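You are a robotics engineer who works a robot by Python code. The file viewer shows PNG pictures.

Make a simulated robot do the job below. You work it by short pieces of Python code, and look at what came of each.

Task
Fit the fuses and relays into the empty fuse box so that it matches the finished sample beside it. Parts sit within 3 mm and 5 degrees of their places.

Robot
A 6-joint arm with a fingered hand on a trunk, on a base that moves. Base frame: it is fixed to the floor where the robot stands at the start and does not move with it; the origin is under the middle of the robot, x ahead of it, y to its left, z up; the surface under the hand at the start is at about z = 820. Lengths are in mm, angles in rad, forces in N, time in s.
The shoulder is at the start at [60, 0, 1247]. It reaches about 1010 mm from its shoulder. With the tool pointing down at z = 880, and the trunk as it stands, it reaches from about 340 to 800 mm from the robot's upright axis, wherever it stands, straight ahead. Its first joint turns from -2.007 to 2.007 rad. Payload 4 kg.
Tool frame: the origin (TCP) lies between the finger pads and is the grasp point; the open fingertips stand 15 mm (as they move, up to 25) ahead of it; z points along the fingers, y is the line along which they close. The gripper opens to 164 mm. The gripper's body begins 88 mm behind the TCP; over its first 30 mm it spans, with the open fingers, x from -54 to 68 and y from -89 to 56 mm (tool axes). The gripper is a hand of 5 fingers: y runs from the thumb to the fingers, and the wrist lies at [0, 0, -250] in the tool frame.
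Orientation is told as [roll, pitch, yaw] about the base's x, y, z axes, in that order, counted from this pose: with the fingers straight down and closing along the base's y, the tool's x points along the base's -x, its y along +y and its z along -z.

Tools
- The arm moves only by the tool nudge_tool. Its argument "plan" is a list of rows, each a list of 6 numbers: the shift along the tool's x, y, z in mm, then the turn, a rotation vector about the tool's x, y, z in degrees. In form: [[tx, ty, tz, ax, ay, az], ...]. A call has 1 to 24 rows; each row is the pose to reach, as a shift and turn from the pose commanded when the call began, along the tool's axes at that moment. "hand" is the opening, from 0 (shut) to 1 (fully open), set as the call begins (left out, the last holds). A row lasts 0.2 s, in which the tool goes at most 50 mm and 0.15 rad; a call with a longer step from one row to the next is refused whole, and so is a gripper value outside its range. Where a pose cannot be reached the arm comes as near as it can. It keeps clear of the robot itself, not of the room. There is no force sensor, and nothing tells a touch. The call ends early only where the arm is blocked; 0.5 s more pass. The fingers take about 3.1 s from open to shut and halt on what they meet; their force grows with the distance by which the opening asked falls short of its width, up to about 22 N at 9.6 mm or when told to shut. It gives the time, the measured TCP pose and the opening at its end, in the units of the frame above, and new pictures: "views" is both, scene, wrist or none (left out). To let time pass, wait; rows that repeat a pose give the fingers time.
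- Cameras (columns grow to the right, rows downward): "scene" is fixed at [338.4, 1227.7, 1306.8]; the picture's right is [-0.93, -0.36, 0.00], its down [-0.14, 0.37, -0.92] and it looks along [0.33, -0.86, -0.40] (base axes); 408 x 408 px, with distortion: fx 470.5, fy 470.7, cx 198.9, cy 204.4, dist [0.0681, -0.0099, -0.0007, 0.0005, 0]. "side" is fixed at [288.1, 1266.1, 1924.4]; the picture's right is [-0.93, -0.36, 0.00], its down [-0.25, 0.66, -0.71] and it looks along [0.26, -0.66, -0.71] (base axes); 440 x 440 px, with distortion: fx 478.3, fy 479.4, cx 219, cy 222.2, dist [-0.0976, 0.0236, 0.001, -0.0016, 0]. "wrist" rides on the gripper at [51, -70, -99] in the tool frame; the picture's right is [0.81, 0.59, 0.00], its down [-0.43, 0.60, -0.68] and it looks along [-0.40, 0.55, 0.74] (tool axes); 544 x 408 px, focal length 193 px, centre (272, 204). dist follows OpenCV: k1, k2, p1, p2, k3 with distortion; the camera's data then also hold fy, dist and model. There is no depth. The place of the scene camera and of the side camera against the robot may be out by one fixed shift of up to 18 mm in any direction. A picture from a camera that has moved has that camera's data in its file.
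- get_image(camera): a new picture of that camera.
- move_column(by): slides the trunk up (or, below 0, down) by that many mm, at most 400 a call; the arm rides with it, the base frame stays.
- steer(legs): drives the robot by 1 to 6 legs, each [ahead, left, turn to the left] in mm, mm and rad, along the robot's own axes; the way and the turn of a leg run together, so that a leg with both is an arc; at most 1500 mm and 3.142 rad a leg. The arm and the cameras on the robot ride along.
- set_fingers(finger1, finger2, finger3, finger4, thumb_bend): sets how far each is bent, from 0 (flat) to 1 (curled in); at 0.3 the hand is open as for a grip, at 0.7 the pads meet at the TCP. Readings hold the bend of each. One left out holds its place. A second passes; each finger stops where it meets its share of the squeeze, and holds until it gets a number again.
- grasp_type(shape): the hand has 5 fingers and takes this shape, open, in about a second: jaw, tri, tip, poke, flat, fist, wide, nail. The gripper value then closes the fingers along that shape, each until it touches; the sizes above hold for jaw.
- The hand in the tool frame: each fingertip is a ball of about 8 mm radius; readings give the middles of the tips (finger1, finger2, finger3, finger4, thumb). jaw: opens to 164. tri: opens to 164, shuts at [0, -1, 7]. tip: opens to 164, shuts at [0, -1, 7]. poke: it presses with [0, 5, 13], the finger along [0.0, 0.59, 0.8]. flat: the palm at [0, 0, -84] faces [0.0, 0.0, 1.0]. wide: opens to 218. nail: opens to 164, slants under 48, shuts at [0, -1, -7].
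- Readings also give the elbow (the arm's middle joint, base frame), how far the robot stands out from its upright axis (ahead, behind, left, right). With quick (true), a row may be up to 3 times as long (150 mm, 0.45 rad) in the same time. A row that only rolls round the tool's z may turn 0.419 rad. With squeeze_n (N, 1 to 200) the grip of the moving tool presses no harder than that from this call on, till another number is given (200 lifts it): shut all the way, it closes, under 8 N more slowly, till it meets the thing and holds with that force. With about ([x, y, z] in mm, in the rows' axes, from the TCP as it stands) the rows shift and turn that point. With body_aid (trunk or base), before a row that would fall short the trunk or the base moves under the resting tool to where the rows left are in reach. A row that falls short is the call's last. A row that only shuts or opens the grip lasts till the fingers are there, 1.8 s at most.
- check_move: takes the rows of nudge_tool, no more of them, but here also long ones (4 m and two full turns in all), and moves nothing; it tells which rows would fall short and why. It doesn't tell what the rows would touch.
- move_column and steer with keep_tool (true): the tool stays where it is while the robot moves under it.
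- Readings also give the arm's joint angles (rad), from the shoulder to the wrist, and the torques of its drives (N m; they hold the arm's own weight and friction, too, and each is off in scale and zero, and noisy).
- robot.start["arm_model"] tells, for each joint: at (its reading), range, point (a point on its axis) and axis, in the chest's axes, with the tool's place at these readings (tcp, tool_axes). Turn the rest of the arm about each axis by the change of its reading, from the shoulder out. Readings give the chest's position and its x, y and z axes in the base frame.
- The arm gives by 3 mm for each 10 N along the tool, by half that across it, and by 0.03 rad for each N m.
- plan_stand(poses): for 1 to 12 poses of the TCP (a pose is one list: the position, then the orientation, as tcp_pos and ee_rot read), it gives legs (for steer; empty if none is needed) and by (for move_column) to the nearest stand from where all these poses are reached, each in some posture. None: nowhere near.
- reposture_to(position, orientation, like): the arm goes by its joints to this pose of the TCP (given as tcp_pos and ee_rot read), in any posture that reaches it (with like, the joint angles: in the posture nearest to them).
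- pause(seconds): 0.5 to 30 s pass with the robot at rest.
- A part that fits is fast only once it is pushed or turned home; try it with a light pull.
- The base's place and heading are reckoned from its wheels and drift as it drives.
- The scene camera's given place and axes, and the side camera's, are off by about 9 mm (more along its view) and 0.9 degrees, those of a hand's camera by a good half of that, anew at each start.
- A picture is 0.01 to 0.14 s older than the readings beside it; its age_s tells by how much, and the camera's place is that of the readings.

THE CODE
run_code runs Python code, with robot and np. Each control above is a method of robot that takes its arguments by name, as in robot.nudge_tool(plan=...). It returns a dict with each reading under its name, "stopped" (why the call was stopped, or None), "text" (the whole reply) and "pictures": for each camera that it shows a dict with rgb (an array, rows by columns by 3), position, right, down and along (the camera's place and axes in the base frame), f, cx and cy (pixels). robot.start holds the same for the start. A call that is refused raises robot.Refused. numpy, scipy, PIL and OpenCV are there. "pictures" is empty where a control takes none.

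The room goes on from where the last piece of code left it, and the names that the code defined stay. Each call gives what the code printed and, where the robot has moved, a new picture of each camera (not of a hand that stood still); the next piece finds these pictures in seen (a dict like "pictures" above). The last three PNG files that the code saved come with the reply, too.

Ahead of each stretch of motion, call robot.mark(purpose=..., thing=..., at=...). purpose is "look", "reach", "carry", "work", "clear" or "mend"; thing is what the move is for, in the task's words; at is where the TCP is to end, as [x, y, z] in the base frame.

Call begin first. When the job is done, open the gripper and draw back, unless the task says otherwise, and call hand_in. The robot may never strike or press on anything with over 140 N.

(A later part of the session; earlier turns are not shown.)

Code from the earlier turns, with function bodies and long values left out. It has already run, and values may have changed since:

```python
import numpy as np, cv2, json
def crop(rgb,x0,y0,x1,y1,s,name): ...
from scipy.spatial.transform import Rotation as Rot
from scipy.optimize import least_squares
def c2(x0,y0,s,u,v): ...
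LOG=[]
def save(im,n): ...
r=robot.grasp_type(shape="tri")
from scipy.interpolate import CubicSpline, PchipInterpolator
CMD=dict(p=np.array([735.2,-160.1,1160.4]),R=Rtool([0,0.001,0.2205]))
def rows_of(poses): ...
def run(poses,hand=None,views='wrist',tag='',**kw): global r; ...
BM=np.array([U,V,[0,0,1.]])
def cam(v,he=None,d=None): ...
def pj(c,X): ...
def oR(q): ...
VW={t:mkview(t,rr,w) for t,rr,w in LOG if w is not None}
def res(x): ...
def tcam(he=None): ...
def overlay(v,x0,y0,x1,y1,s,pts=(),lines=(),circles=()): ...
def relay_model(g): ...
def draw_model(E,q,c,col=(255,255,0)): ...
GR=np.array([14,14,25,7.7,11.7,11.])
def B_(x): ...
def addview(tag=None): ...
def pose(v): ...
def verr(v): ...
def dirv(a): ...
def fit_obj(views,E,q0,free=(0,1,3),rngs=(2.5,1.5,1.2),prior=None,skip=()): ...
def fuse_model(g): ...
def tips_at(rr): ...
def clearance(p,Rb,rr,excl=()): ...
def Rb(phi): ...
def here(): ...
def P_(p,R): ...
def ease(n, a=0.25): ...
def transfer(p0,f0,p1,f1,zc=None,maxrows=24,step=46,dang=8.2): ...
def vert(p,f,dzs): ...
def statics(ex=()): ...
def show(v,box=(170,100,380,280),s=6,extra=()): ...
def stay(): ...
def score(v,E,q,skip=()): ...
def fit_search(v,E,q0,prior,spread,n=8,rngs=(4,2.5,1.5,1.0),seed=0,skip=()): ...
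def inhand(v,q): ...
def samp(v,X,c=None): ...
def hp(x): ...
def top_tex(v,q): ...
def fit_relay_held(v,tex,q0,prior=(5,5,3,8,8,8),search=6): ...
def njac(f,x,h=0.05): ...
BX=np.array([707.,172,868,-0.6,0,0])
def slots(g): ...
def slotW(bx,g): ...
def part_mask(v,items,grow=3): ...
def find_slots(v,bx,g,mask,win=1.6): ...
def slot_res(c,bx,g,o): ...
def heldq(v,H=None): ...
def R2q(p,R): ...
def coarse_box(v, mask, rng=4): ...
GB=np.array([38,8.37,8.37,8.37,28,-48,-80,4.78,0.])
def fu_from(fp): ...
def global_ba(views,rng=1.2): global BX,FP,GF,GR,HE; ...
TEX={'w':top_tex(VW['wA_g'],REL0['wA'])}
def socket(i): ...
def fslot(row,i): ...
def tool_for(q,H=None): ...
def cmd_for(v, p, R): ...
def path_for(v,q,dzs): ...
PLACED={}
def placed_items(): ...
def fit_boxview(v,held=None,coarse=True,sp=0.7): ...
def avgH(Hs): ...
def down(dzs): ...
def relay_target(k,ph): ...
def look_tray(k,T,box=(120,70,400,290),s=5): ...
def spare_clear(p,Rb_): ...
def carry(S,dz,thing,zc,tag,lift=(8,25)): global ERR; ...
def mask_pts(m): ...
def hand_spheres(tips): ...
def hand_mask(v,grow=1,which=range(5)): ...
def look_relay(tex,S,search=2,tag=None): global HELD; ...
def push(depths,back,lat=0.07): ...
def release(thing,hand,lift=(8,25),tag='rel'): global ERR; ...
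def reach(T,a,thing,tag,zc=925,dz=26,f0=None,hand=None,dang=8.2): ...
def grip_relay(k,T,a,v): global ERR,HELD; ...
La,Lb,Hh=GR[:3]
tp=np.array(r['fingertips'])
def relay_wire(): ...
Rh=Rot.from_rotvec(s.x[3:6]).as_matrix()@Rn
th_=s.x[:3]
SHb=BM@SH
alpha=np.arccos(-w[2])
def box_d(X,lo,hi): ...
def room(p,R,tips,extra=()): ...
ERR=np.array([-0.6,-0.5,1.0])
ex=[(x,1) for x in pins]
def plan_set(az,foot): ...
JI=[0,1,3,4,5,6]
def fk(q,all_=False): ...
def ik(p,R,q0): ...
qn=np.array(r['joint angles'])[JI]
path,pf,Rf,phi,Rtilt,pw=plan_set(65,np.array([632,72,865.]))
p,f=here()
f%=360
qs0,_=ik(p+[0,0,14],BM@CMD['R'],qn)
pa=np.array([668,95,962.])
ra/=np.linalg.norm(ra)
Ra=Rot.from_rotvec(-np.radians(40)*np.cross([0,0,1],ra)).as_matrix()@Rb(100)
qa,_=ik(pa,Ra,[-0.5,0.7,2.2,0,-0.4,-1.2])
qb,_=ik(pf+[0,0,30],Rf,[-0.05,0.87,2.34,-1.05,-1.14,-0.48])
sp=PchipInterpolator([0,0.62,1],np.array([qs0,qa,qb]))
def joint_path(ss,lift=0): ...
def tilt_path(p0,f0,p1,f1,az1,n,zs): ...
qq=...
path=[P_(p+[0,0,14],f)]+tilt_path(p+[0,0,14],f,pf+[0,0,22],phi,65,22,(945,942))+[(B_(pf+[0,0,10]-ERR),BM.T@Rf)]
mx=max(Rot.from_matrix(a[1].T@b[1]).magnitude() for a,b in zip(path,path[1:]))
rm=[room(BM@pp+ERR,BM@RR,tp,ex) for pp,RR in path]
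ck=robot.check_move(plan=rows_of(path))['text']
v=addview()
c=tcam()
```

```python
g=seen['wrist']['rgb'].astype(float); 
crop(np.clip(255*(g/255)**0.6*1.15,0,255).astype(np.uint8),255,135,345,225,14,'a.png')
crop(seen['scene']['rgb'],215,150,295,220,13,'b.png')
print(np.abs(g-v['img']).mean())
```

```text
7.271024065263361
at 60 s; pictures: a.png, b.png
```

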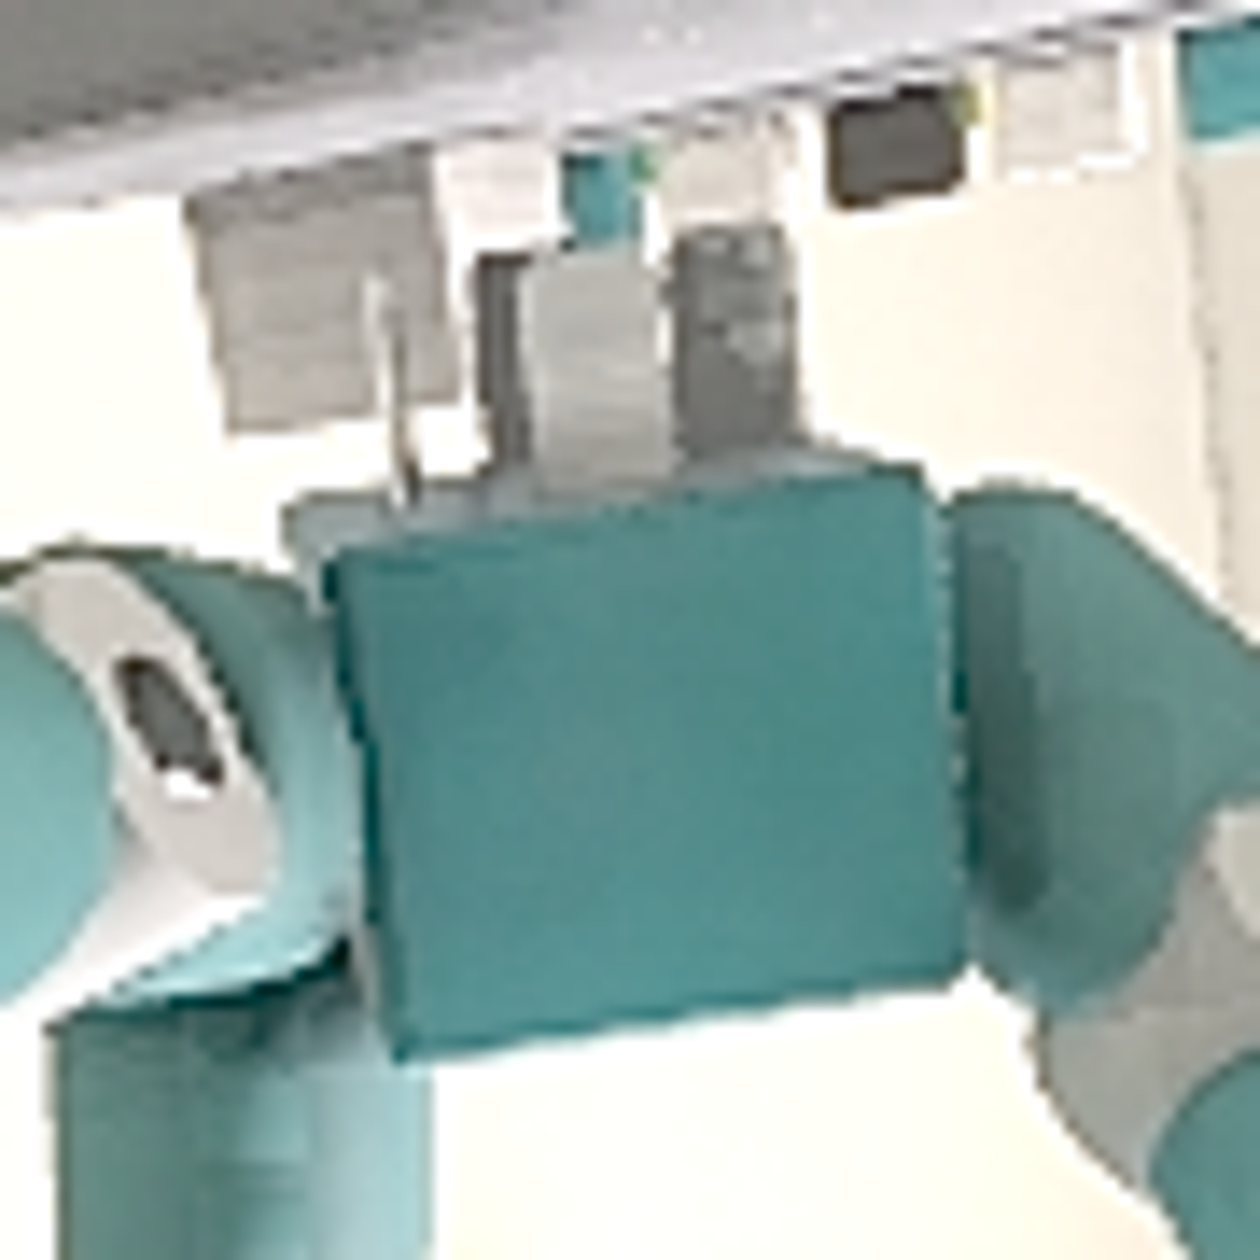

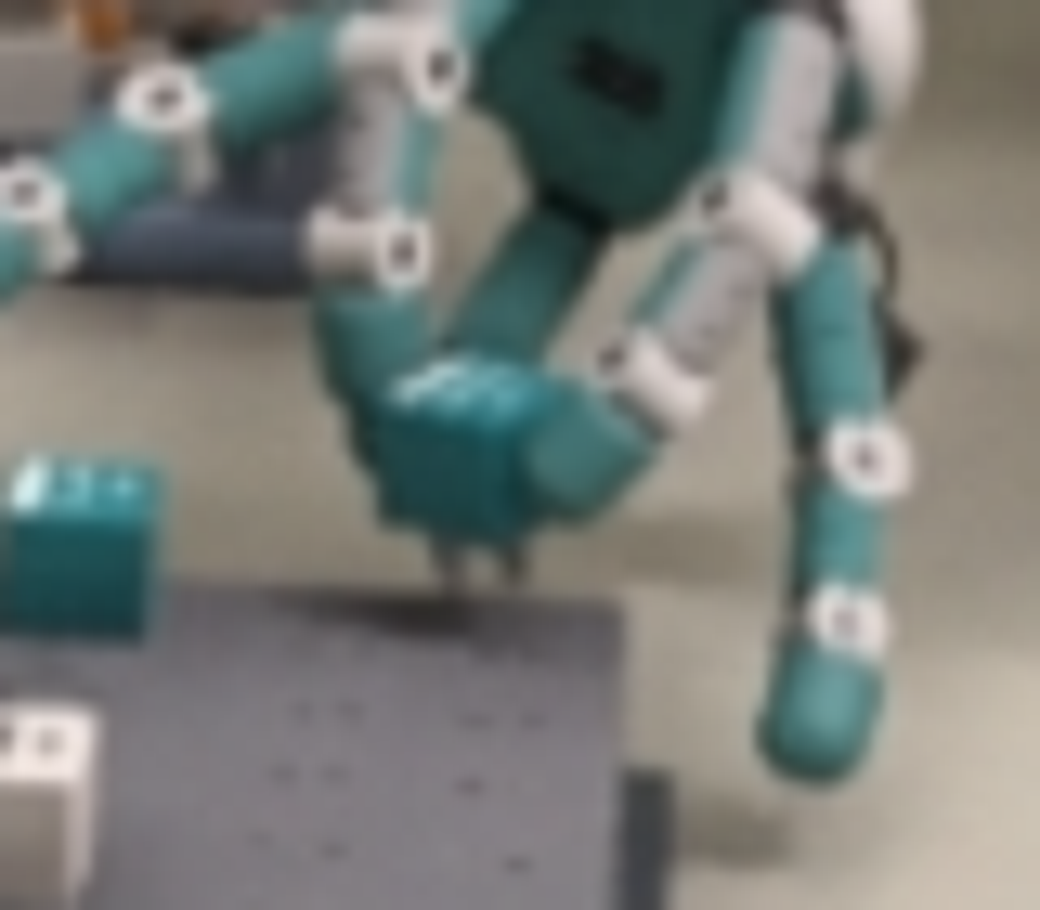

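```python
Xo=np.array([[La,-Lb,-Hh],[-La,-Lb,-Hh],[-La,-Lb,0],[La,-Lb,0],[La,Lb,-Hh],[0,-8.4,-Hh-11],[-8.4,0,-Hh-11],[0,-8.4,-Hh],[-8.4,0,-Hh],[8.4,0,-Hh],[8.4,0,-Hh-11],[3.15,8.4,-Hh-11]])
uo=np.array([c2(255,135,14,*q) for q in[(322,560),(935,460),(972,982),(392,1066),(280,505),(588,255),(728,226),(608,497),(745,465),(405,510),(378,278),(472,256)]])
f_=lambda x:(pj(c,Xo@(Rot.from_rotvec(x[3:6]).as_matrix()@Rh).T+x[:3])-uo).ravel()
s=least_squares(f_,np.r_[th_,0,0,0]); print(s.x[:3],np.degrees(s.x[3:]),s.fun)
Rh2=Rot.from_rotvec(s.x[3:]).as_matrix()@Rh; th2=s.x[:3]
pm,Rm=pose(v); print(R2q(pm+Rm@th2,Rm@Rh2))
pins2=np.array([[a,b,-Hh-11] for a,b in[(3.15,8.4),(-3.15,8.4),(3.15,-8.4),(-3.15,-8.4),(8.4,3.15),(8.4,-3.15),(-11.5,0)]])@Rh2.T+th2
print(pins2@Rm.T+pm, verr(v)); tp=np.array(r['fingertips']); print(tp@Rm.T+pm,(tp-th2)@Rh2)
C=np.array([[609.2,55.9,865],[728.3,55.3,865],[610.3,288.6,865]]); print(pj(cam(v),C))
Lb_=[(*pj(cam(v),[C[0],C[1]]),(255,255,0)),(*pj(cam(v),[C[0],C[2]]),(255,255,0))]+draw_model(relay_model(GR),socket(3),cam(v))
save(overlay(v,160,100,390,220,6,[],Lb_),'a.png')
```

```text
[10.71 14.53  2.89] [-2.09 -3.49 -2.34] [ 0.31 -0.63 -0.22  0.12 -0.1   0.53  0.26  0.7   0.39 -0.55 -0.39 -0.05 -0.33  0.23 -0.01 -0.08 -0.06 -0.6   0.34 -0.29  0.27  0.09 -0.43  0.5 ]
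[635.61  73.79 911.   -33.54  -0.43   3.  ]
[[641.16  79.87 875.04]
 [635.91  83.35 875.37]
 [631.88  65.87 875.17]
 [626.64  69.34 875.5 ]
 [642.63  72.6  874.81]
 [639.15  67.34 874.85]
 [624.33  80.95 875.87]] (array([-0.73,  0.62,  0.52]), array([ 0.11,  0.03, -0.08]))
[[573.88  68.63 846.16]
 [620.1   80.24 900.42]
 [652.94  61.68 910.65]
 [736.4   28.65 910.48]
 [647.27  56.58 900.02]] [[-45.13 -37.92 -67.59]
 [-15.91  -3.11 -11.45]
 [ 21.13  -0.52   0.75]
 [108.82  18.05   5.32]
 [ 19.78  -7.83 -10.02]]
[[319.18 128.34]
 [181.91 161.6 ]
 [365.62 128.18]]
at 60 s; pictures: a.png
```

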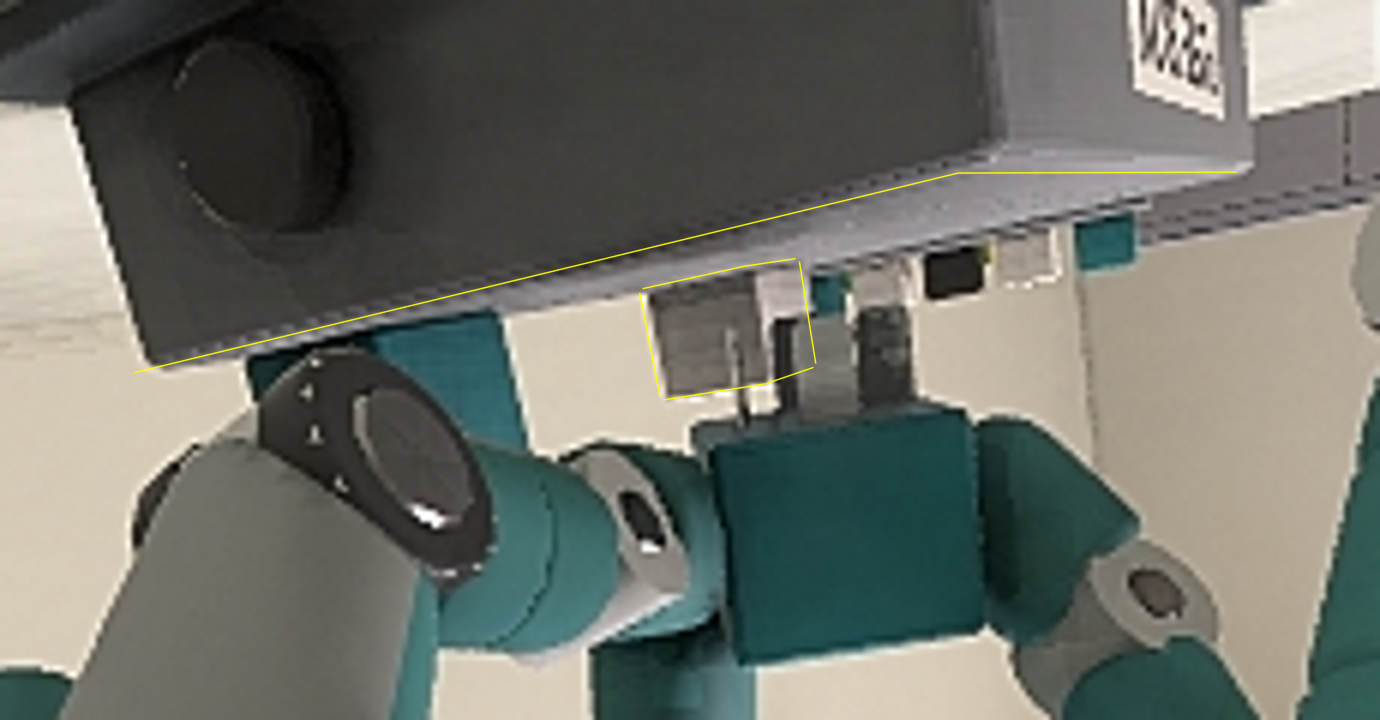

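```python
uo=np.array([c2(160,100,6,*q) for q in[(1000,153),(158,373),(1254,166)]])
def f_(d): return np.r_[(pj(cam(v,None,d),C)-uo).ravel()/0.7,d[:3]/3,d[3:]/0.002]
s=least_squares(f_,np.zeros(6),x_scale='jac'); print(s.x[:3],np.degrees(s.x[3:]),s.fun[:6]); v['d']=s.x
pm,Rm=pose(v); pw=pins2@Rm.T+pm; print(pw,room(pm-[0,0,pw[:,2].min()-865],Rm,tp))
```

```text
[ 3.59 -1.17  0.36] [ 0.    0.09 -0.03] [ 0.27  1.1  -0.51 -1.78 -0.3   0.07]
[[644.71  78.7  875.42]
 [639.47  82.18 875.75]
 [635.42  64.7  875.55]
 [630.18  68.18 875.89]
 [646.17  71.43 875.18]
 [642.69  66.18 875.23]
 [627.88  79.79 876.27]] {'table': (6.1, 1), 'box': (12.4, 5), 'plate': (12.3, 1)}
at 60 s; pictures: none, as the robot has not moved
```

```python
run([(CMD['p']+B_([-1*d/11,0.5*d/11,-d]),CMD['R']) for d in(5,9,11)],tag='m2'); print(r['joint torques'],LOG[-2][1]['joint torques'],r['fingertips'])
v=addview()
crop(np.clip(255*(v['img']/255)**0.7,0,255).astype(np.uint8),230,120,370,240,8,'a.png')
```

```text
m2 t 60.6 stop None uvz [647.69  59.55 893.4 ] err [ 1.   -1.49  0.69] rot [ 0.06  0.04 -0.08] w 24.4
[-0.53, -16.01, 0.37, -0.23, -0.24, -0.79, -0.07] [0.25, -17.47, 0.23, -0.28, -0.12, -1.09, -0.03] [[88.7, -29.7, 4.5], [26.3, 16.2, 9.4], [-9.5, 2.7, -1.2], [-90.6, -29.4, 4.7], [0.2, -6.0, -1.7]]
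at 61 s; pictures: scene, wrist, side, a.png
```

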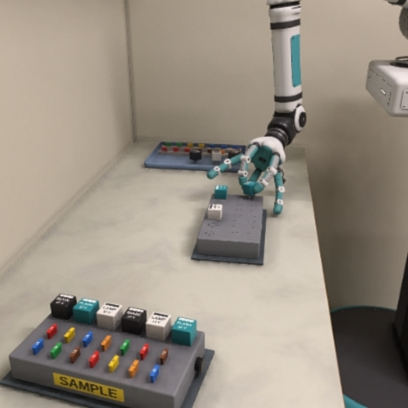

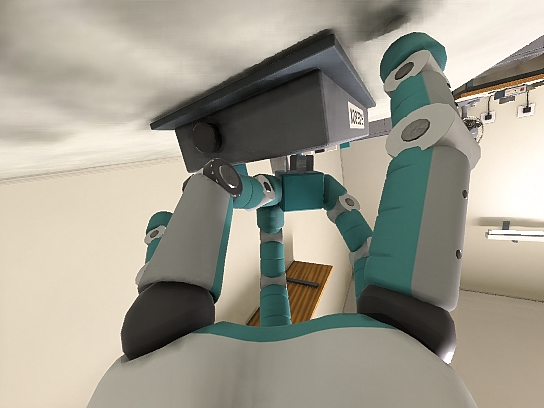

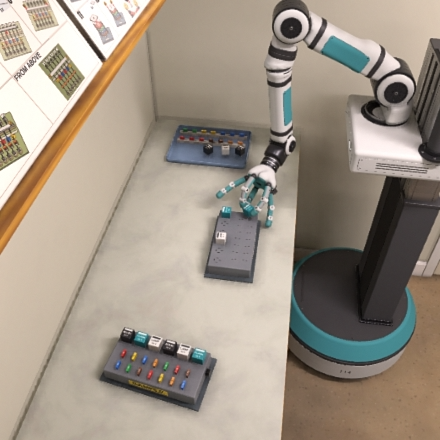

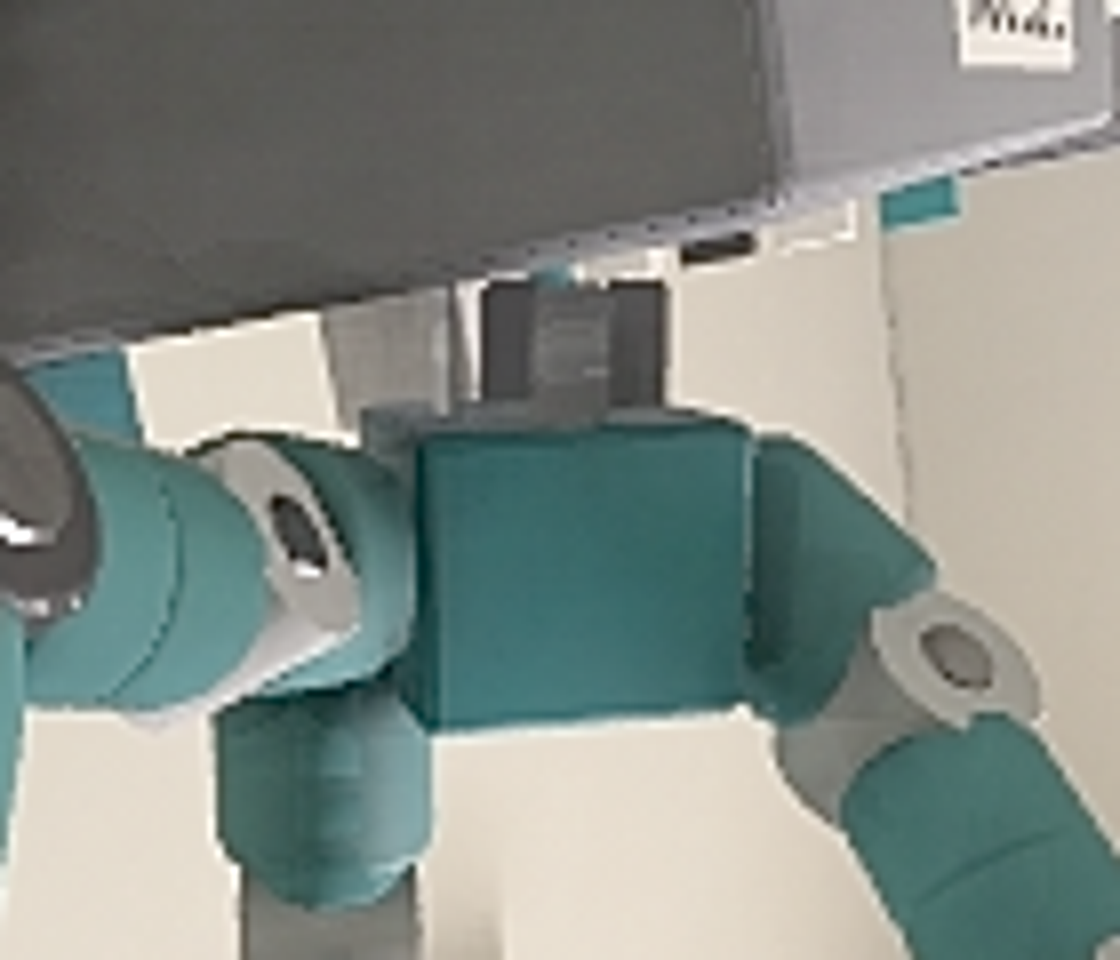

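```python
r=robot.set_fingers(finger2=0.51); print(r['text'])
g=robot.get_image(camera='wrist')['pictures']['wrist']; r['cmd']=(CMD['p'].copy(),CMD['R'].copy()); LOG.append(('m3',r,g))
crop(np.clip(255*(g['rgb']/255)**0.7,0,255).astype(np.uint8),230,120,370,240,8,'a.png')
```

```text
time: 62.3
tcp_pos: [617.2, 200.1, 893.5]
ee_rot: [1.068, -0.366, -0.023]
gripper_width: 77.9
shape: fingers
bend: [0.27, 0.51, 0.72, 0.26, 0.67]
fingertips: [[88.7, -29.7, 4.5], [28.6, 37.5, 6.8], [-6.6, 6.9, -0.9], [-90.6, -29.4, 4.7], [0.2, -3.5, -2.3]]
joint angles: [-0.056, 0.976, 0.0, 2.29, -1.026, -1.166, -0.531]
joint torques: [0.46, -17.08, 0.43, -0.27, -0.23, -1.1, -0.01]
elbow: [582.5, -16.8, 1410.6]
trunk travel left (down, up): [-775.0, 215.0]
robot x, y, heading: [216.7, -113.4, 0.224]
stands out: [559.0, 342.0, 308.0, 313.0]
chest position: [219.3, -113.3, 1247.1]
chest axes: [[0.9761, 0.2175, -0.0015], [-0.2175, 0.9761, -0.0011], [0.0012, 0.0014, 1.0]]
at 62 s; pictures: scene, wrist, side, a.png
```

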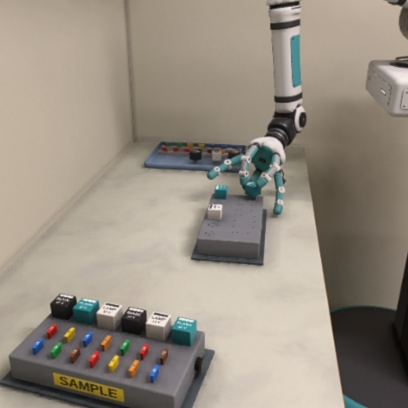

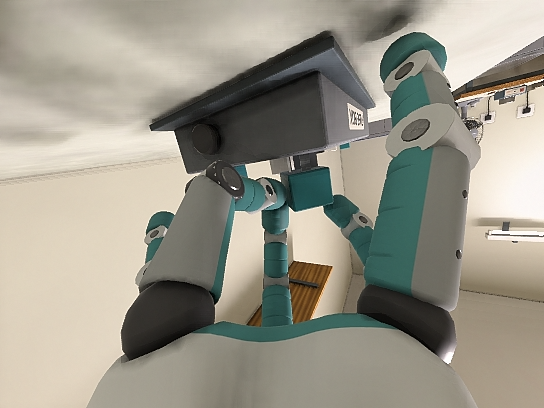

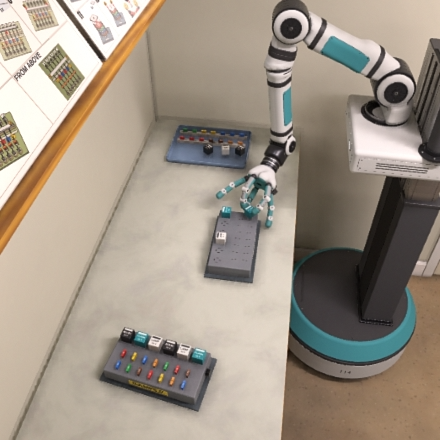

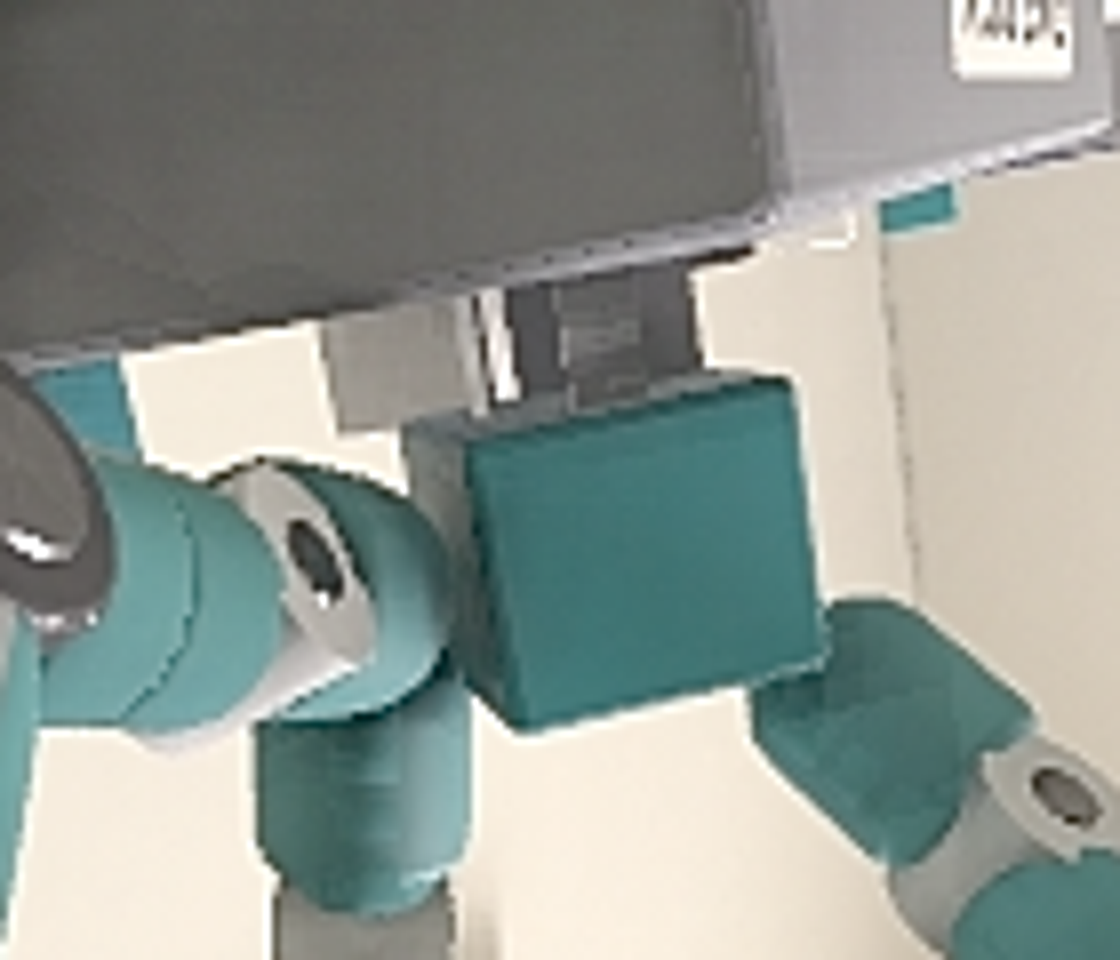

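```python
v=addview('m3')
uo=np.array([c2(230,120,8,785,212),(186.5,171.5),c2(230,120,8,1112,135)])
crop(v['rgb'],160,110,390,220,6,'b.png')
Xo=np.array([[La,-Lb,-Hh],[-La,-Lb,-Hh],[-La,-Lb,0],[La,-Lb,0],[La,Lb,-Hh]])
ur=np.array([c2(230,120,8,*q) for q in[(464,444),(790,376),(826,662),(518,737),(402,425)]])
def f_(x):
    c=cam(v,None,x[:6]); q=np.array([x[6],x[7],900.8,x[8],0,0])
    return np.r_[(pj(c,C[[0,2]])-uo[[0,2]]).ravel()/0.8,(pj(c,Xo@oR(q).T+q[:3])-ur).ravel()/0.5,(x[:3]-VW['m1']['d'][:3])/0.8,x[3:6]/0.002]
s=least_squares(f_,np.r_[VW['m1']['d'],636,75,-33],x_scale='jac'); print(s.x,s.fun); v['d']=s.x[:6]
qA=np.array([s.x[6],s.x[7],900.8,s.x[8],0,0]); pm,Rm=pose(v); tp=np.array(r['fingertips'])
print('tips in relay frame',(tp@Rm.T+pm-qA[:3])@oR(qA))
save(overlay(v,230,120,370,240,8,[],draw_model(relay_model(GR),qA,cam(v))),'a.png')
```

```text
[  3.65  -1.42  -0.98  -0.     0.     0.   634.55  76.79 -39.43] [ 0.62  3.87 -0.06 -0.81 -0.14 -0.79  0.71 -1.54  0.39  0.46 -0.77  0.13 -1.03 -1.82  0.08 -0.32 -1.67 -0.63  0.51  0.07]
tips in relay frame [[-38.63 -43.78 -65.88]
 [-21.44   2.61   9.52]
 [ 24.94   0.92   0.55]
 [112.3   28.65  -1.66]
 [ 24.62  -6.16  -9.76]]
at 62 s; pictures: b.png, a.png
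```

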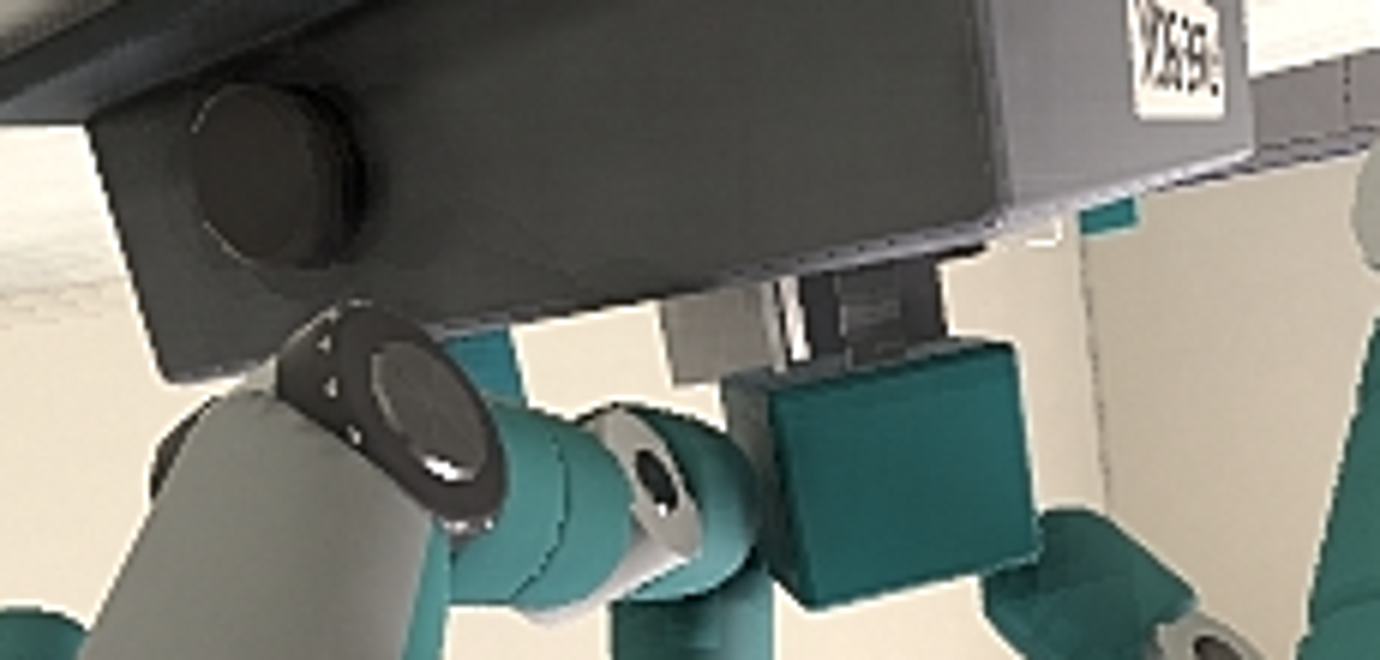

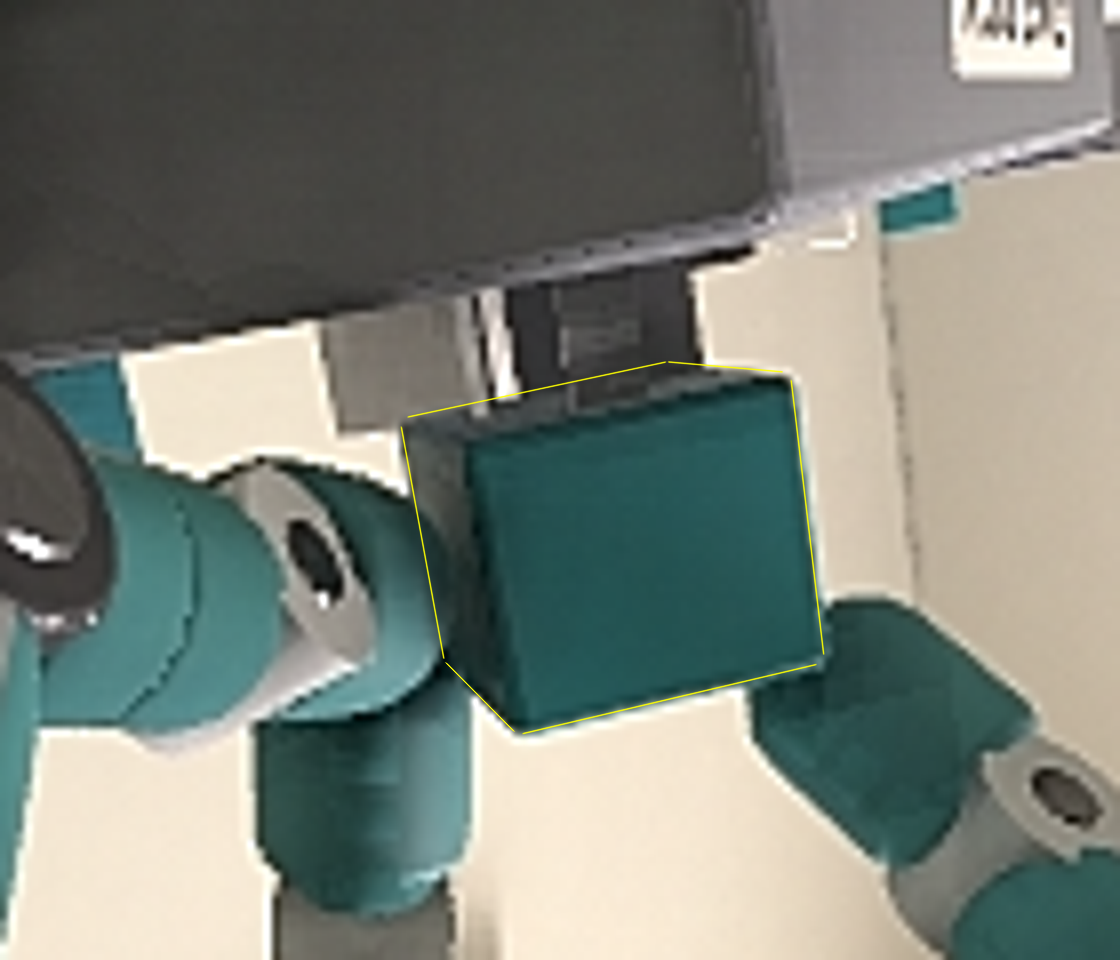

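```python
PLACED['RA']=('R',qA); ERR=np.array([-0.3,-0.8,0.3])
p0=BM@CMD['p']+ERR; aA=qA[3]; OFFS=8.0
T=qA[:3]+OFFS*dirv(aA)
def untilt(p0,f0,p1,f1,az0,n):
    out=[]; rd=lambda X:np.degrees(np.arctan2(*(X-SHb)[[1,0]]))
    for s_ in ease(n,0.08):
        X=p0+(p1-p0)*s_; X[2]=PchipInterpolator([0,0.3,0.65,1],[p0[2],946,955,p1[2]])(s_)
        al=alpha*np.interp(s_,[0,0.3,0.9,1],[1,0.62,0,0]); k=np.clip(1-s_/0.3,0,1); az=rd(X)+(az0-rd(p0))*k
        out.append((B_(X-ERR),BM.T@Rot.from_rotvec(-al*np.cross([0,0,1],dirv(az))).as_matrix()@Rb(f0+(f1-f0)*np.interp(s_,[0,0.3,1],[0,0.2,1]))))
    return out
up=[(CMD['p']+B_(1.0*dirv(aA)*min(1,d/8)+[0,0,d]),CMD['R']) for d in(5,14,30)]
back=untilt(p0+[0,0,30]+dirv(aA),phi,T+[0,0,28],aA,65,24)
qq=np.array(r['joint angles'])[JI]; path=up+back; ok=True
def room2(p,R,tips):
    o=room(p,R,tips); o.pop('RA',None); S=hand_spheres(tips); X=np.array([s[0] for s in S])@R.T+p; rad=np.array([s[1] for s in S])
    d=np.linalg.norm(np.maximum(np.abs((X-qA[:3])@oR(qA)+[0,0,18])-[La,Lb,18],0),axis=1)-rad; o['RA']=(round(float(d.min()),1),int(d.argmin()//27)+1); return o
for (pp,RR),(p_,R_) in zip(path,[(CMD['p'],CMD['R'])]+path):
    qq,e=ik(BM@pp+ERR,BM@RR,qq); print(BM@pp+ERR,'%.3f'%Rot.from_matrix(R_.T@RR).magnitude(),qq,room2(BM@pp+ERR+[2,0,0],BM@RR,tp))
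print(robot.check_move(plan=rows_of(up[-1:]+back[:21]+back[-1:]))['text'])
```

```text
[646.87  59.84 898.01] 0.000 [-0.05  0.96  2.29 -1.04 -1.16 -0.52] {'table': (9.5, 1), 'RA': (1.2, 5)}
[647.16  59.6  907.01] 0.000 [-0.05  0.93  2.31 -1.04 -1.15 -0.51] {'RA': (2.1, 5)}
[647.16  59.6  923.01] 0.000 [-0.05  0.88  2.34 -1.05 -1.14 -0.49] {'RA': (12.4, 5)}
[647.09  59.75 924.19] 0.028 [-0.07  0.86  2.36 -1.01 -1.13 -0.49] {'RA': (13.2, 5)}
[646.86  60.17 927.65] 0.083 [-0.12  0.81  2.41 -0.89 -1.09 -0.51] {'RA': (15.9, 5)}
[646.57  60.72 931.88] 0.105 [-0.19  0.75  2.46 -0.73 -1.02 -0.52] {'RA': (19.7, 5)}
[646.28  61.27 935.8 ] 0.103 [-0.26  0.69  2.49 -0.57 -0.95 -0.52] {'RA': (23.6, 5)}
[645.98  61.82 939.33] 0.102 [-0.34  0.63  2.52 -0.41 -0.85 -0.52] {'RA': (27.3, 5)}
[645.69  62.37 942.37] 0.101 [-0.41  0.57  2.52 -0.26 -0.74 -0.53] {'RA': (30.8, 5)}
[645.4   62.91 944.85] 0.100 [-0.48  0.53  2.51 -0.1  -0.62 -0.56] {'RA': (33.8, 5)}
[645.11  63.46 946.73] 0.101 [-0.51  0.5   2.5   0.   -0.51 -0.55] {'RA': (35.8, 5)}
[644.82  64.01 948.47] 0.127 [-0.51  0.47  2.48  0.   -0.42 -0.43] {'RA': (37.5, 5)}
[644.53  64.56 950.11] 0.127 [-0.51  0.45  2.45  0.   -0.32 -0.31] {'RA': (39.3, 5)}
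[644.24  65.11 951.6 ] 0.127 [-0.52  0.44  2.43  0.   -0.23 -0.19] {'RA': (40.9, 5)}
[643.95  65.66 952.89] 0.127 [-0.52  0.43  2.4   0.   -0.14 -0.08] {'RA': (42.4, 5)}
[643.66  66.2  953.92] 0.127 [-0.52  0.43  2.37  0.01 -0.06  0.04] {'RA': (43.8, 5)}
[643.36  66.75 954.64] 0.127 [-0.52  0.43  2.33 -0.    0.02  0.16] {'RA': (44.8, 5)}
[643.07  67.3  954.98] 0.127 [-0.52  0.44  2.3   0.    0.11  0.28] {'RA': (45.4, 5)}
[642.78  67.85 954.73] 0.127 [-0.52  0.45  2.26  0.    0.18  0.39] {'RA': (45.5, 5)}
[642.49  68.4  953.43] 0.127 [-0.52  0.46  2.22  0.    0.26  0.51] {'RA': (44.5, 5)}
[642.2   68.95 951.15] 0.127 [-0.52  0.48  2.18  0.    0.33  0.63] {'RA': (42.5, 5)}
[641.91  69.49 948.01] 0.127 [-0.52  0.51  2.14  0.    0.4   0.74] {'RA': (39.3, 3)}
[641.62  70.04 944.12] 0.127 [-0.53  0.54  2.1   0.    0.46  0.86] {'RA': (35.2, 3)}
[641.33  70.59 939.58] 0.123 [-0.53  0.57  2.06  0.    0.51  0.98] {'RA': (30.6, 3)}
[641.04  71.14 934.52] 0.116 [-0.53  0.58  2.06  0.    0.5   1.09] {'RA': (25.4, 3)}
[640.81  71.57 930.27] 0.090 [-0.53  0.59  2.06  0.    0.49  1.18] {'RA': (21.0, 3)}
[640.73  71.71 928.8 ] 0.030 [-0.53  0.59  2.06  0.    0.49  1.22] {'RA': (19.5, 3)}
every row is in reach
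fingertips at the last pose, as now bent (base frame): [[624.0, 302.0, 924.0], [656.0, 217.0, 922.0], [613.0, 201.0, 930.0], [542.0, 143.0, 924.0], [606.0, 211.0, 931.0]]
at 62 s; pictures: scene, wrist, side
```

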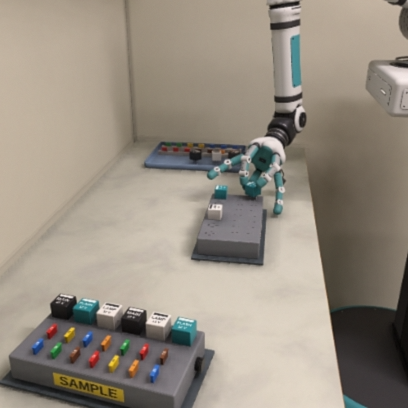

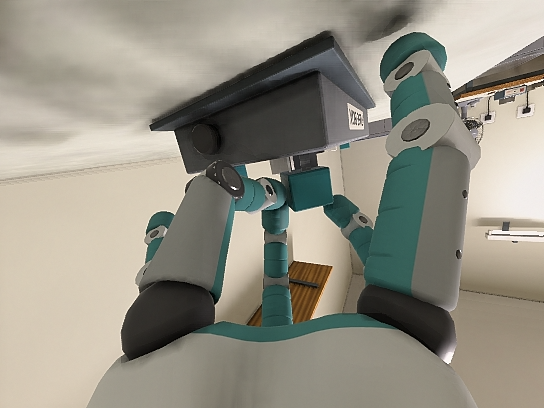

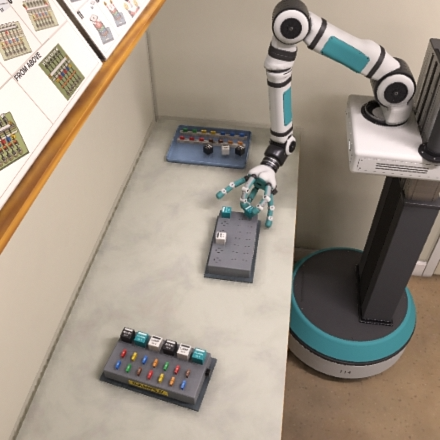

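```python
def fingers(tag,**kw):
    global r
    r=robot.set_fingers(**kw); r['cmd']=(CMD['p'].copy(),CMD['R'].copy())
    LOG.append((tag,r,robot.get_image(camera='wrist')['pictures']['wrist']))
    print(tag,'t',r['time'],r['stopped'],'bend',r['bend'],r['fingertips'],'w',r['gripper_width'])
robot.mark(purpose="mend",thing="teal relay, to grip it anew",at=[float(x) for x in B_(T)])
up=[(CMD['p']+B_(1.8*dirv(aA)*min(1,d/4)+[0,0,d]),CMD['R']) for d in(4,13,30)]
run(up,tag='m4')
run(back,tag='m5'); print(r['joint angles'])
fingers('m6',finger1=0,finger4=0,finger2=0.62,finger3=0.62,thumb_bend=0.56)
del PLACED['RA']
v=addview(); fit_boxview(v,('R+',qA))
out=fit_obj([v],relay_model(GR),qA,free=(0,1,2,3),rngs=(4,2.5,1.2),prior=[5,5,1,10,1,1]); print(out,qA)
save(overlay(v,150,60,390,270,5,[(x,(255,0,0)) for x in pj(cam(v),slotW(BX,GB))],draw_model(relay_model(GR),out[0],cam(v))),'a.png')
```

```text
m4 t 63.3 stop None uvz [645.87  58.31 922.3 ] err [-2.2  -1.58 -0.41] rot [-0.13  0.14 -0.22] w 77.9
m5 t 68.4 stop None uvz [640.17  69.93 928.5 ] err [-0.86 -2.57  0.  ] rot [0.01 0.29 0.  ] w 77.9
[-0.527, 0.59, 0.0, 2.061, 0.01, 0.492, 1.206]
m6 t 69.5 None bend [0.02, 0.61, 0.62, 0.08, 0.57] [[110.9, -36.3, -10.0], [16.4, 20.8, 6.3], [-14.8, 20.2, 6.7], [-110.7, -35.4, -10.2], [-0.1, -36.5, 7.3]] w 97.5
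 box: n 17 rms 0.25 d [-0.86  0.13  0.13] sig [0.12 0.09 0.22] err [-0.88 -1.49  1.01] [0.03 0.26 0.14]
(array([633.37,  78.35, 900.77, -40.27,   0.  ,   0.  ]), 95, 0.2, array([0.15, 0.37, 0.56, 0.63])) [634.55  76.79 900.8  -39.43   0.     0.  ]
at 70 s; pictures: scene, wrist, side, a.png
```

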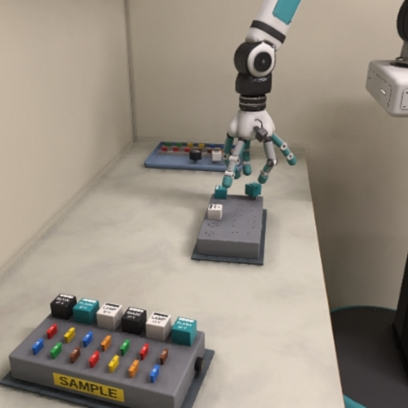

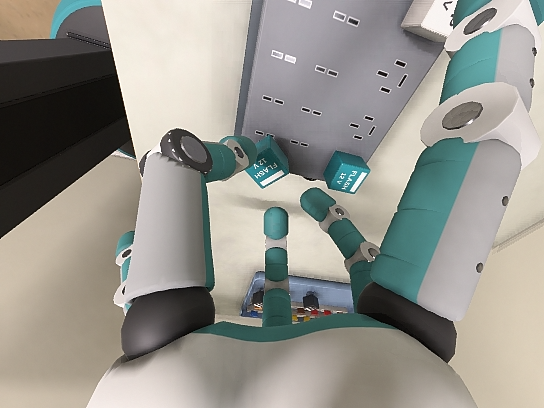

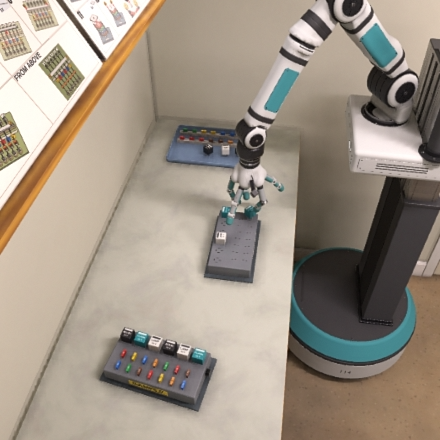

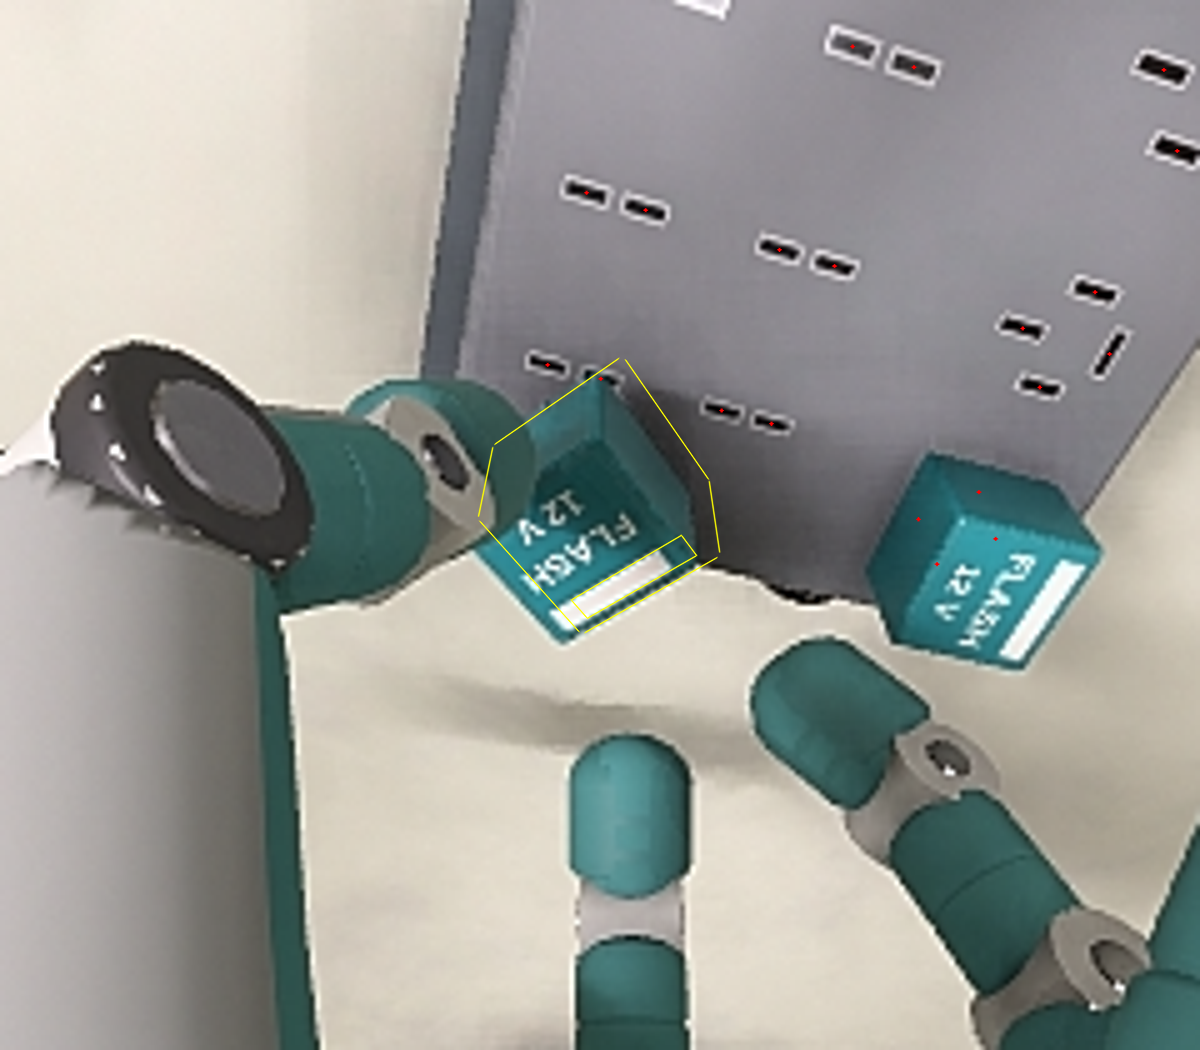

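```python
vv=dict(v,mask=hand_mask(v,2,[4]))
out=fit_relay_held(vv,TEX['t'],qA,prior=(8,8,0.2,8,0.2,0.2),search=7); print(out); qA=out[0].copy(); qA[4:]=0
print(fit_obj([v],relay_model(GR),qA,free=(0,1,2,3),rngs=(1.5,1.2),prior=[5,5,3,10,1,1]))
print(fit_obj([v],relay_model(GR),socket(6),free=(0,1,2,3),rngs=(1.5,1.2),prior=[5,5,3,10,1,1])[0]-socket(6))
save(overlay(v,150,60,390,270,5,[],draw_model(relay_model(GR),qA,cam(v))+draw_model(relay_model(GR),socket(6),cam(v))),'a.png')
```

```text
(array([630.29,  74.88, 900.84, -39.8 ,   0.41,  -0.12]), 0.8704625368118286, 70.88327801367421, array([0.05, 0.11, 0.17, 0.23, 0.15, 0.17]))
(array([630.61,  74.79, 900.43, -39.91,   0.  ,   0.  ]), 102, 0.13, array([0.11, 0.31, 0.48, 0.44]))
[ 0.02  0.14 -0.07  0.21  0.    0.  ]
at 70 s; pictures: a.png
```

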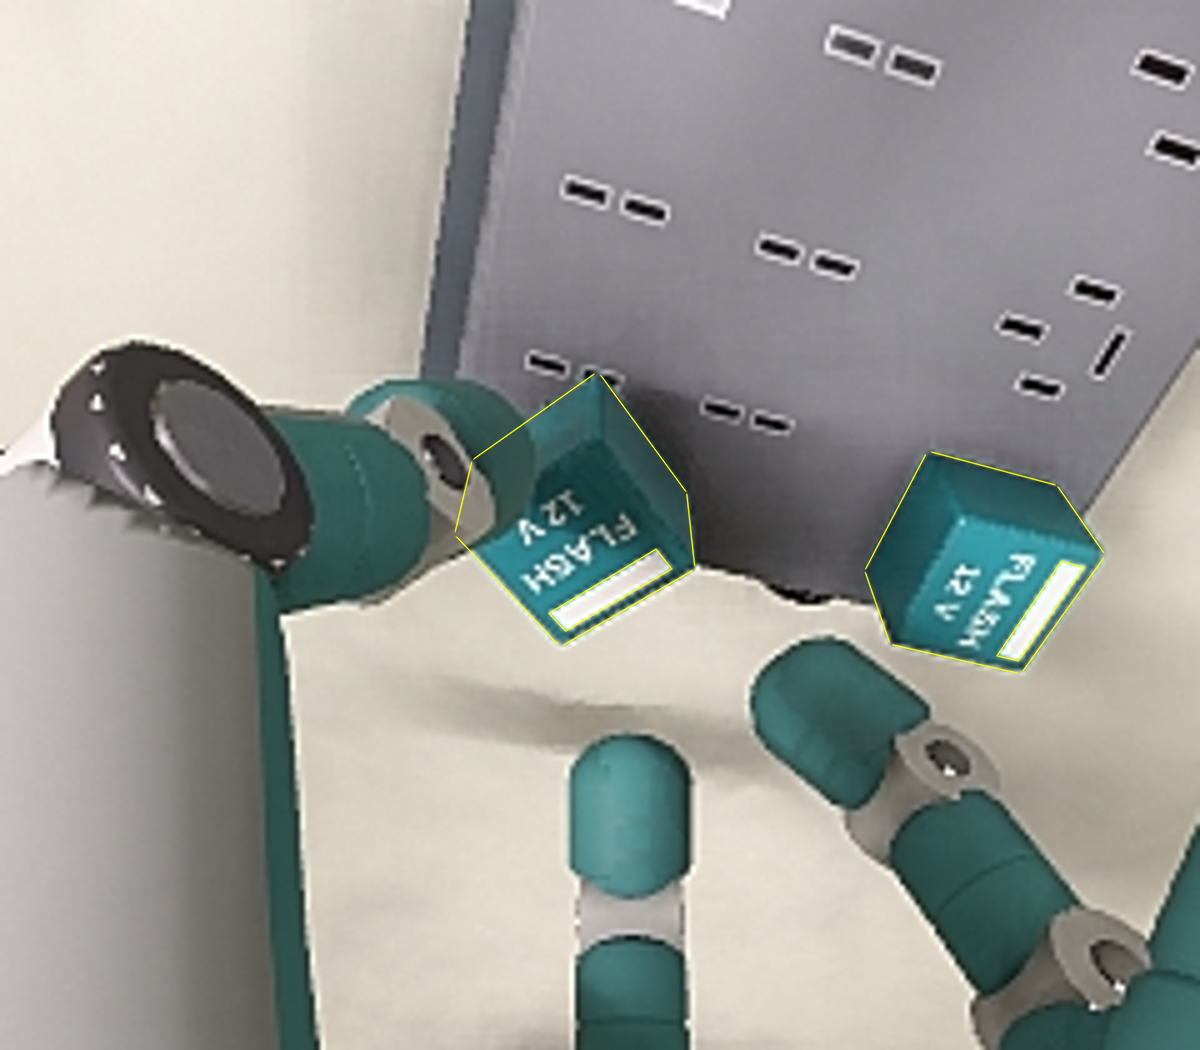

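```python
qA=np.array([630.45,74.85,900.7,-39.85,0,0]); aA=qA[3]; T=qA[:3]+OFFS*dirv(aA); ERR=verr(v)[0]
run(vert(T,aA,[21,13,5,0]),tag='m7')
v=addview(); fit_boxview(v,('R+',qA))
out=fit_obj([v],relay_model(GR),qA,rngs=(2,1.2)); print(out[0]-qA,inhand(v,out[0])[0],score(v,relay_model(GR),out[0]))
h=inhand(v,out[0])
assert np.linalg.norm(h[0][:2]-[0,-OFFS])<2 and score(v,relay_model(GR),out[0])>40
tex=top_tex(v,out[0]); HELD=h
fingers('m8',finger2=0.7,finger3=0.7,thumb_bend=0.62)
v,q=look_relay(tex,qA,search=4)
```

```text
m7 t 70.6 stop None uvz [637.61  69.48 899.  ] err [ 0.14 -1.73 -0.69] rot [-0.04  0.04  0.02] w 97.6
 box: n 15 rms 0.11 d [-0.78 -0.4   0.84] sig [0.09 0.06 0.17] err [-0.82 -2.12  0.58] [-0.06  0.04  0.02]
[0.11 0.13 0.   0.02 0.   0.  ] [ 0.61 -8.45 -0.43] 89.83955754748936
m8 t 71.8 None bend [0.01, 0.63, 0.64, 0.05, 0.62] [[110.9, -36.3, -10.0], [8.8, 14.8, 10.6], [-8.9, 15.2, 10.7], [-110.7, -35.4, -10.2], [0.6, -23.8, 7.6]] w 98.1
 box: n 16 rms 0.11 d [-0.28  0.4   0.44] sig [0.09 0.06 0.16] err [-0.31 -2.04  1.95] [-0.1  -0.15  0.01]
 part-socket [ 3.74 -2.88 -0.04  0.35  0.02  3.16] pins [ 2.23 -1.61] ncc 0.986 in hand [ 0.24 -4.07  0.97] tq -16.84 tips [[8.8, 14.8, 10.6], [-8.9, 15.2, 10.7]] [0.6, -23.8, 7.6]
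at 72 s; pictures: scene, wrist, side, a.png
```

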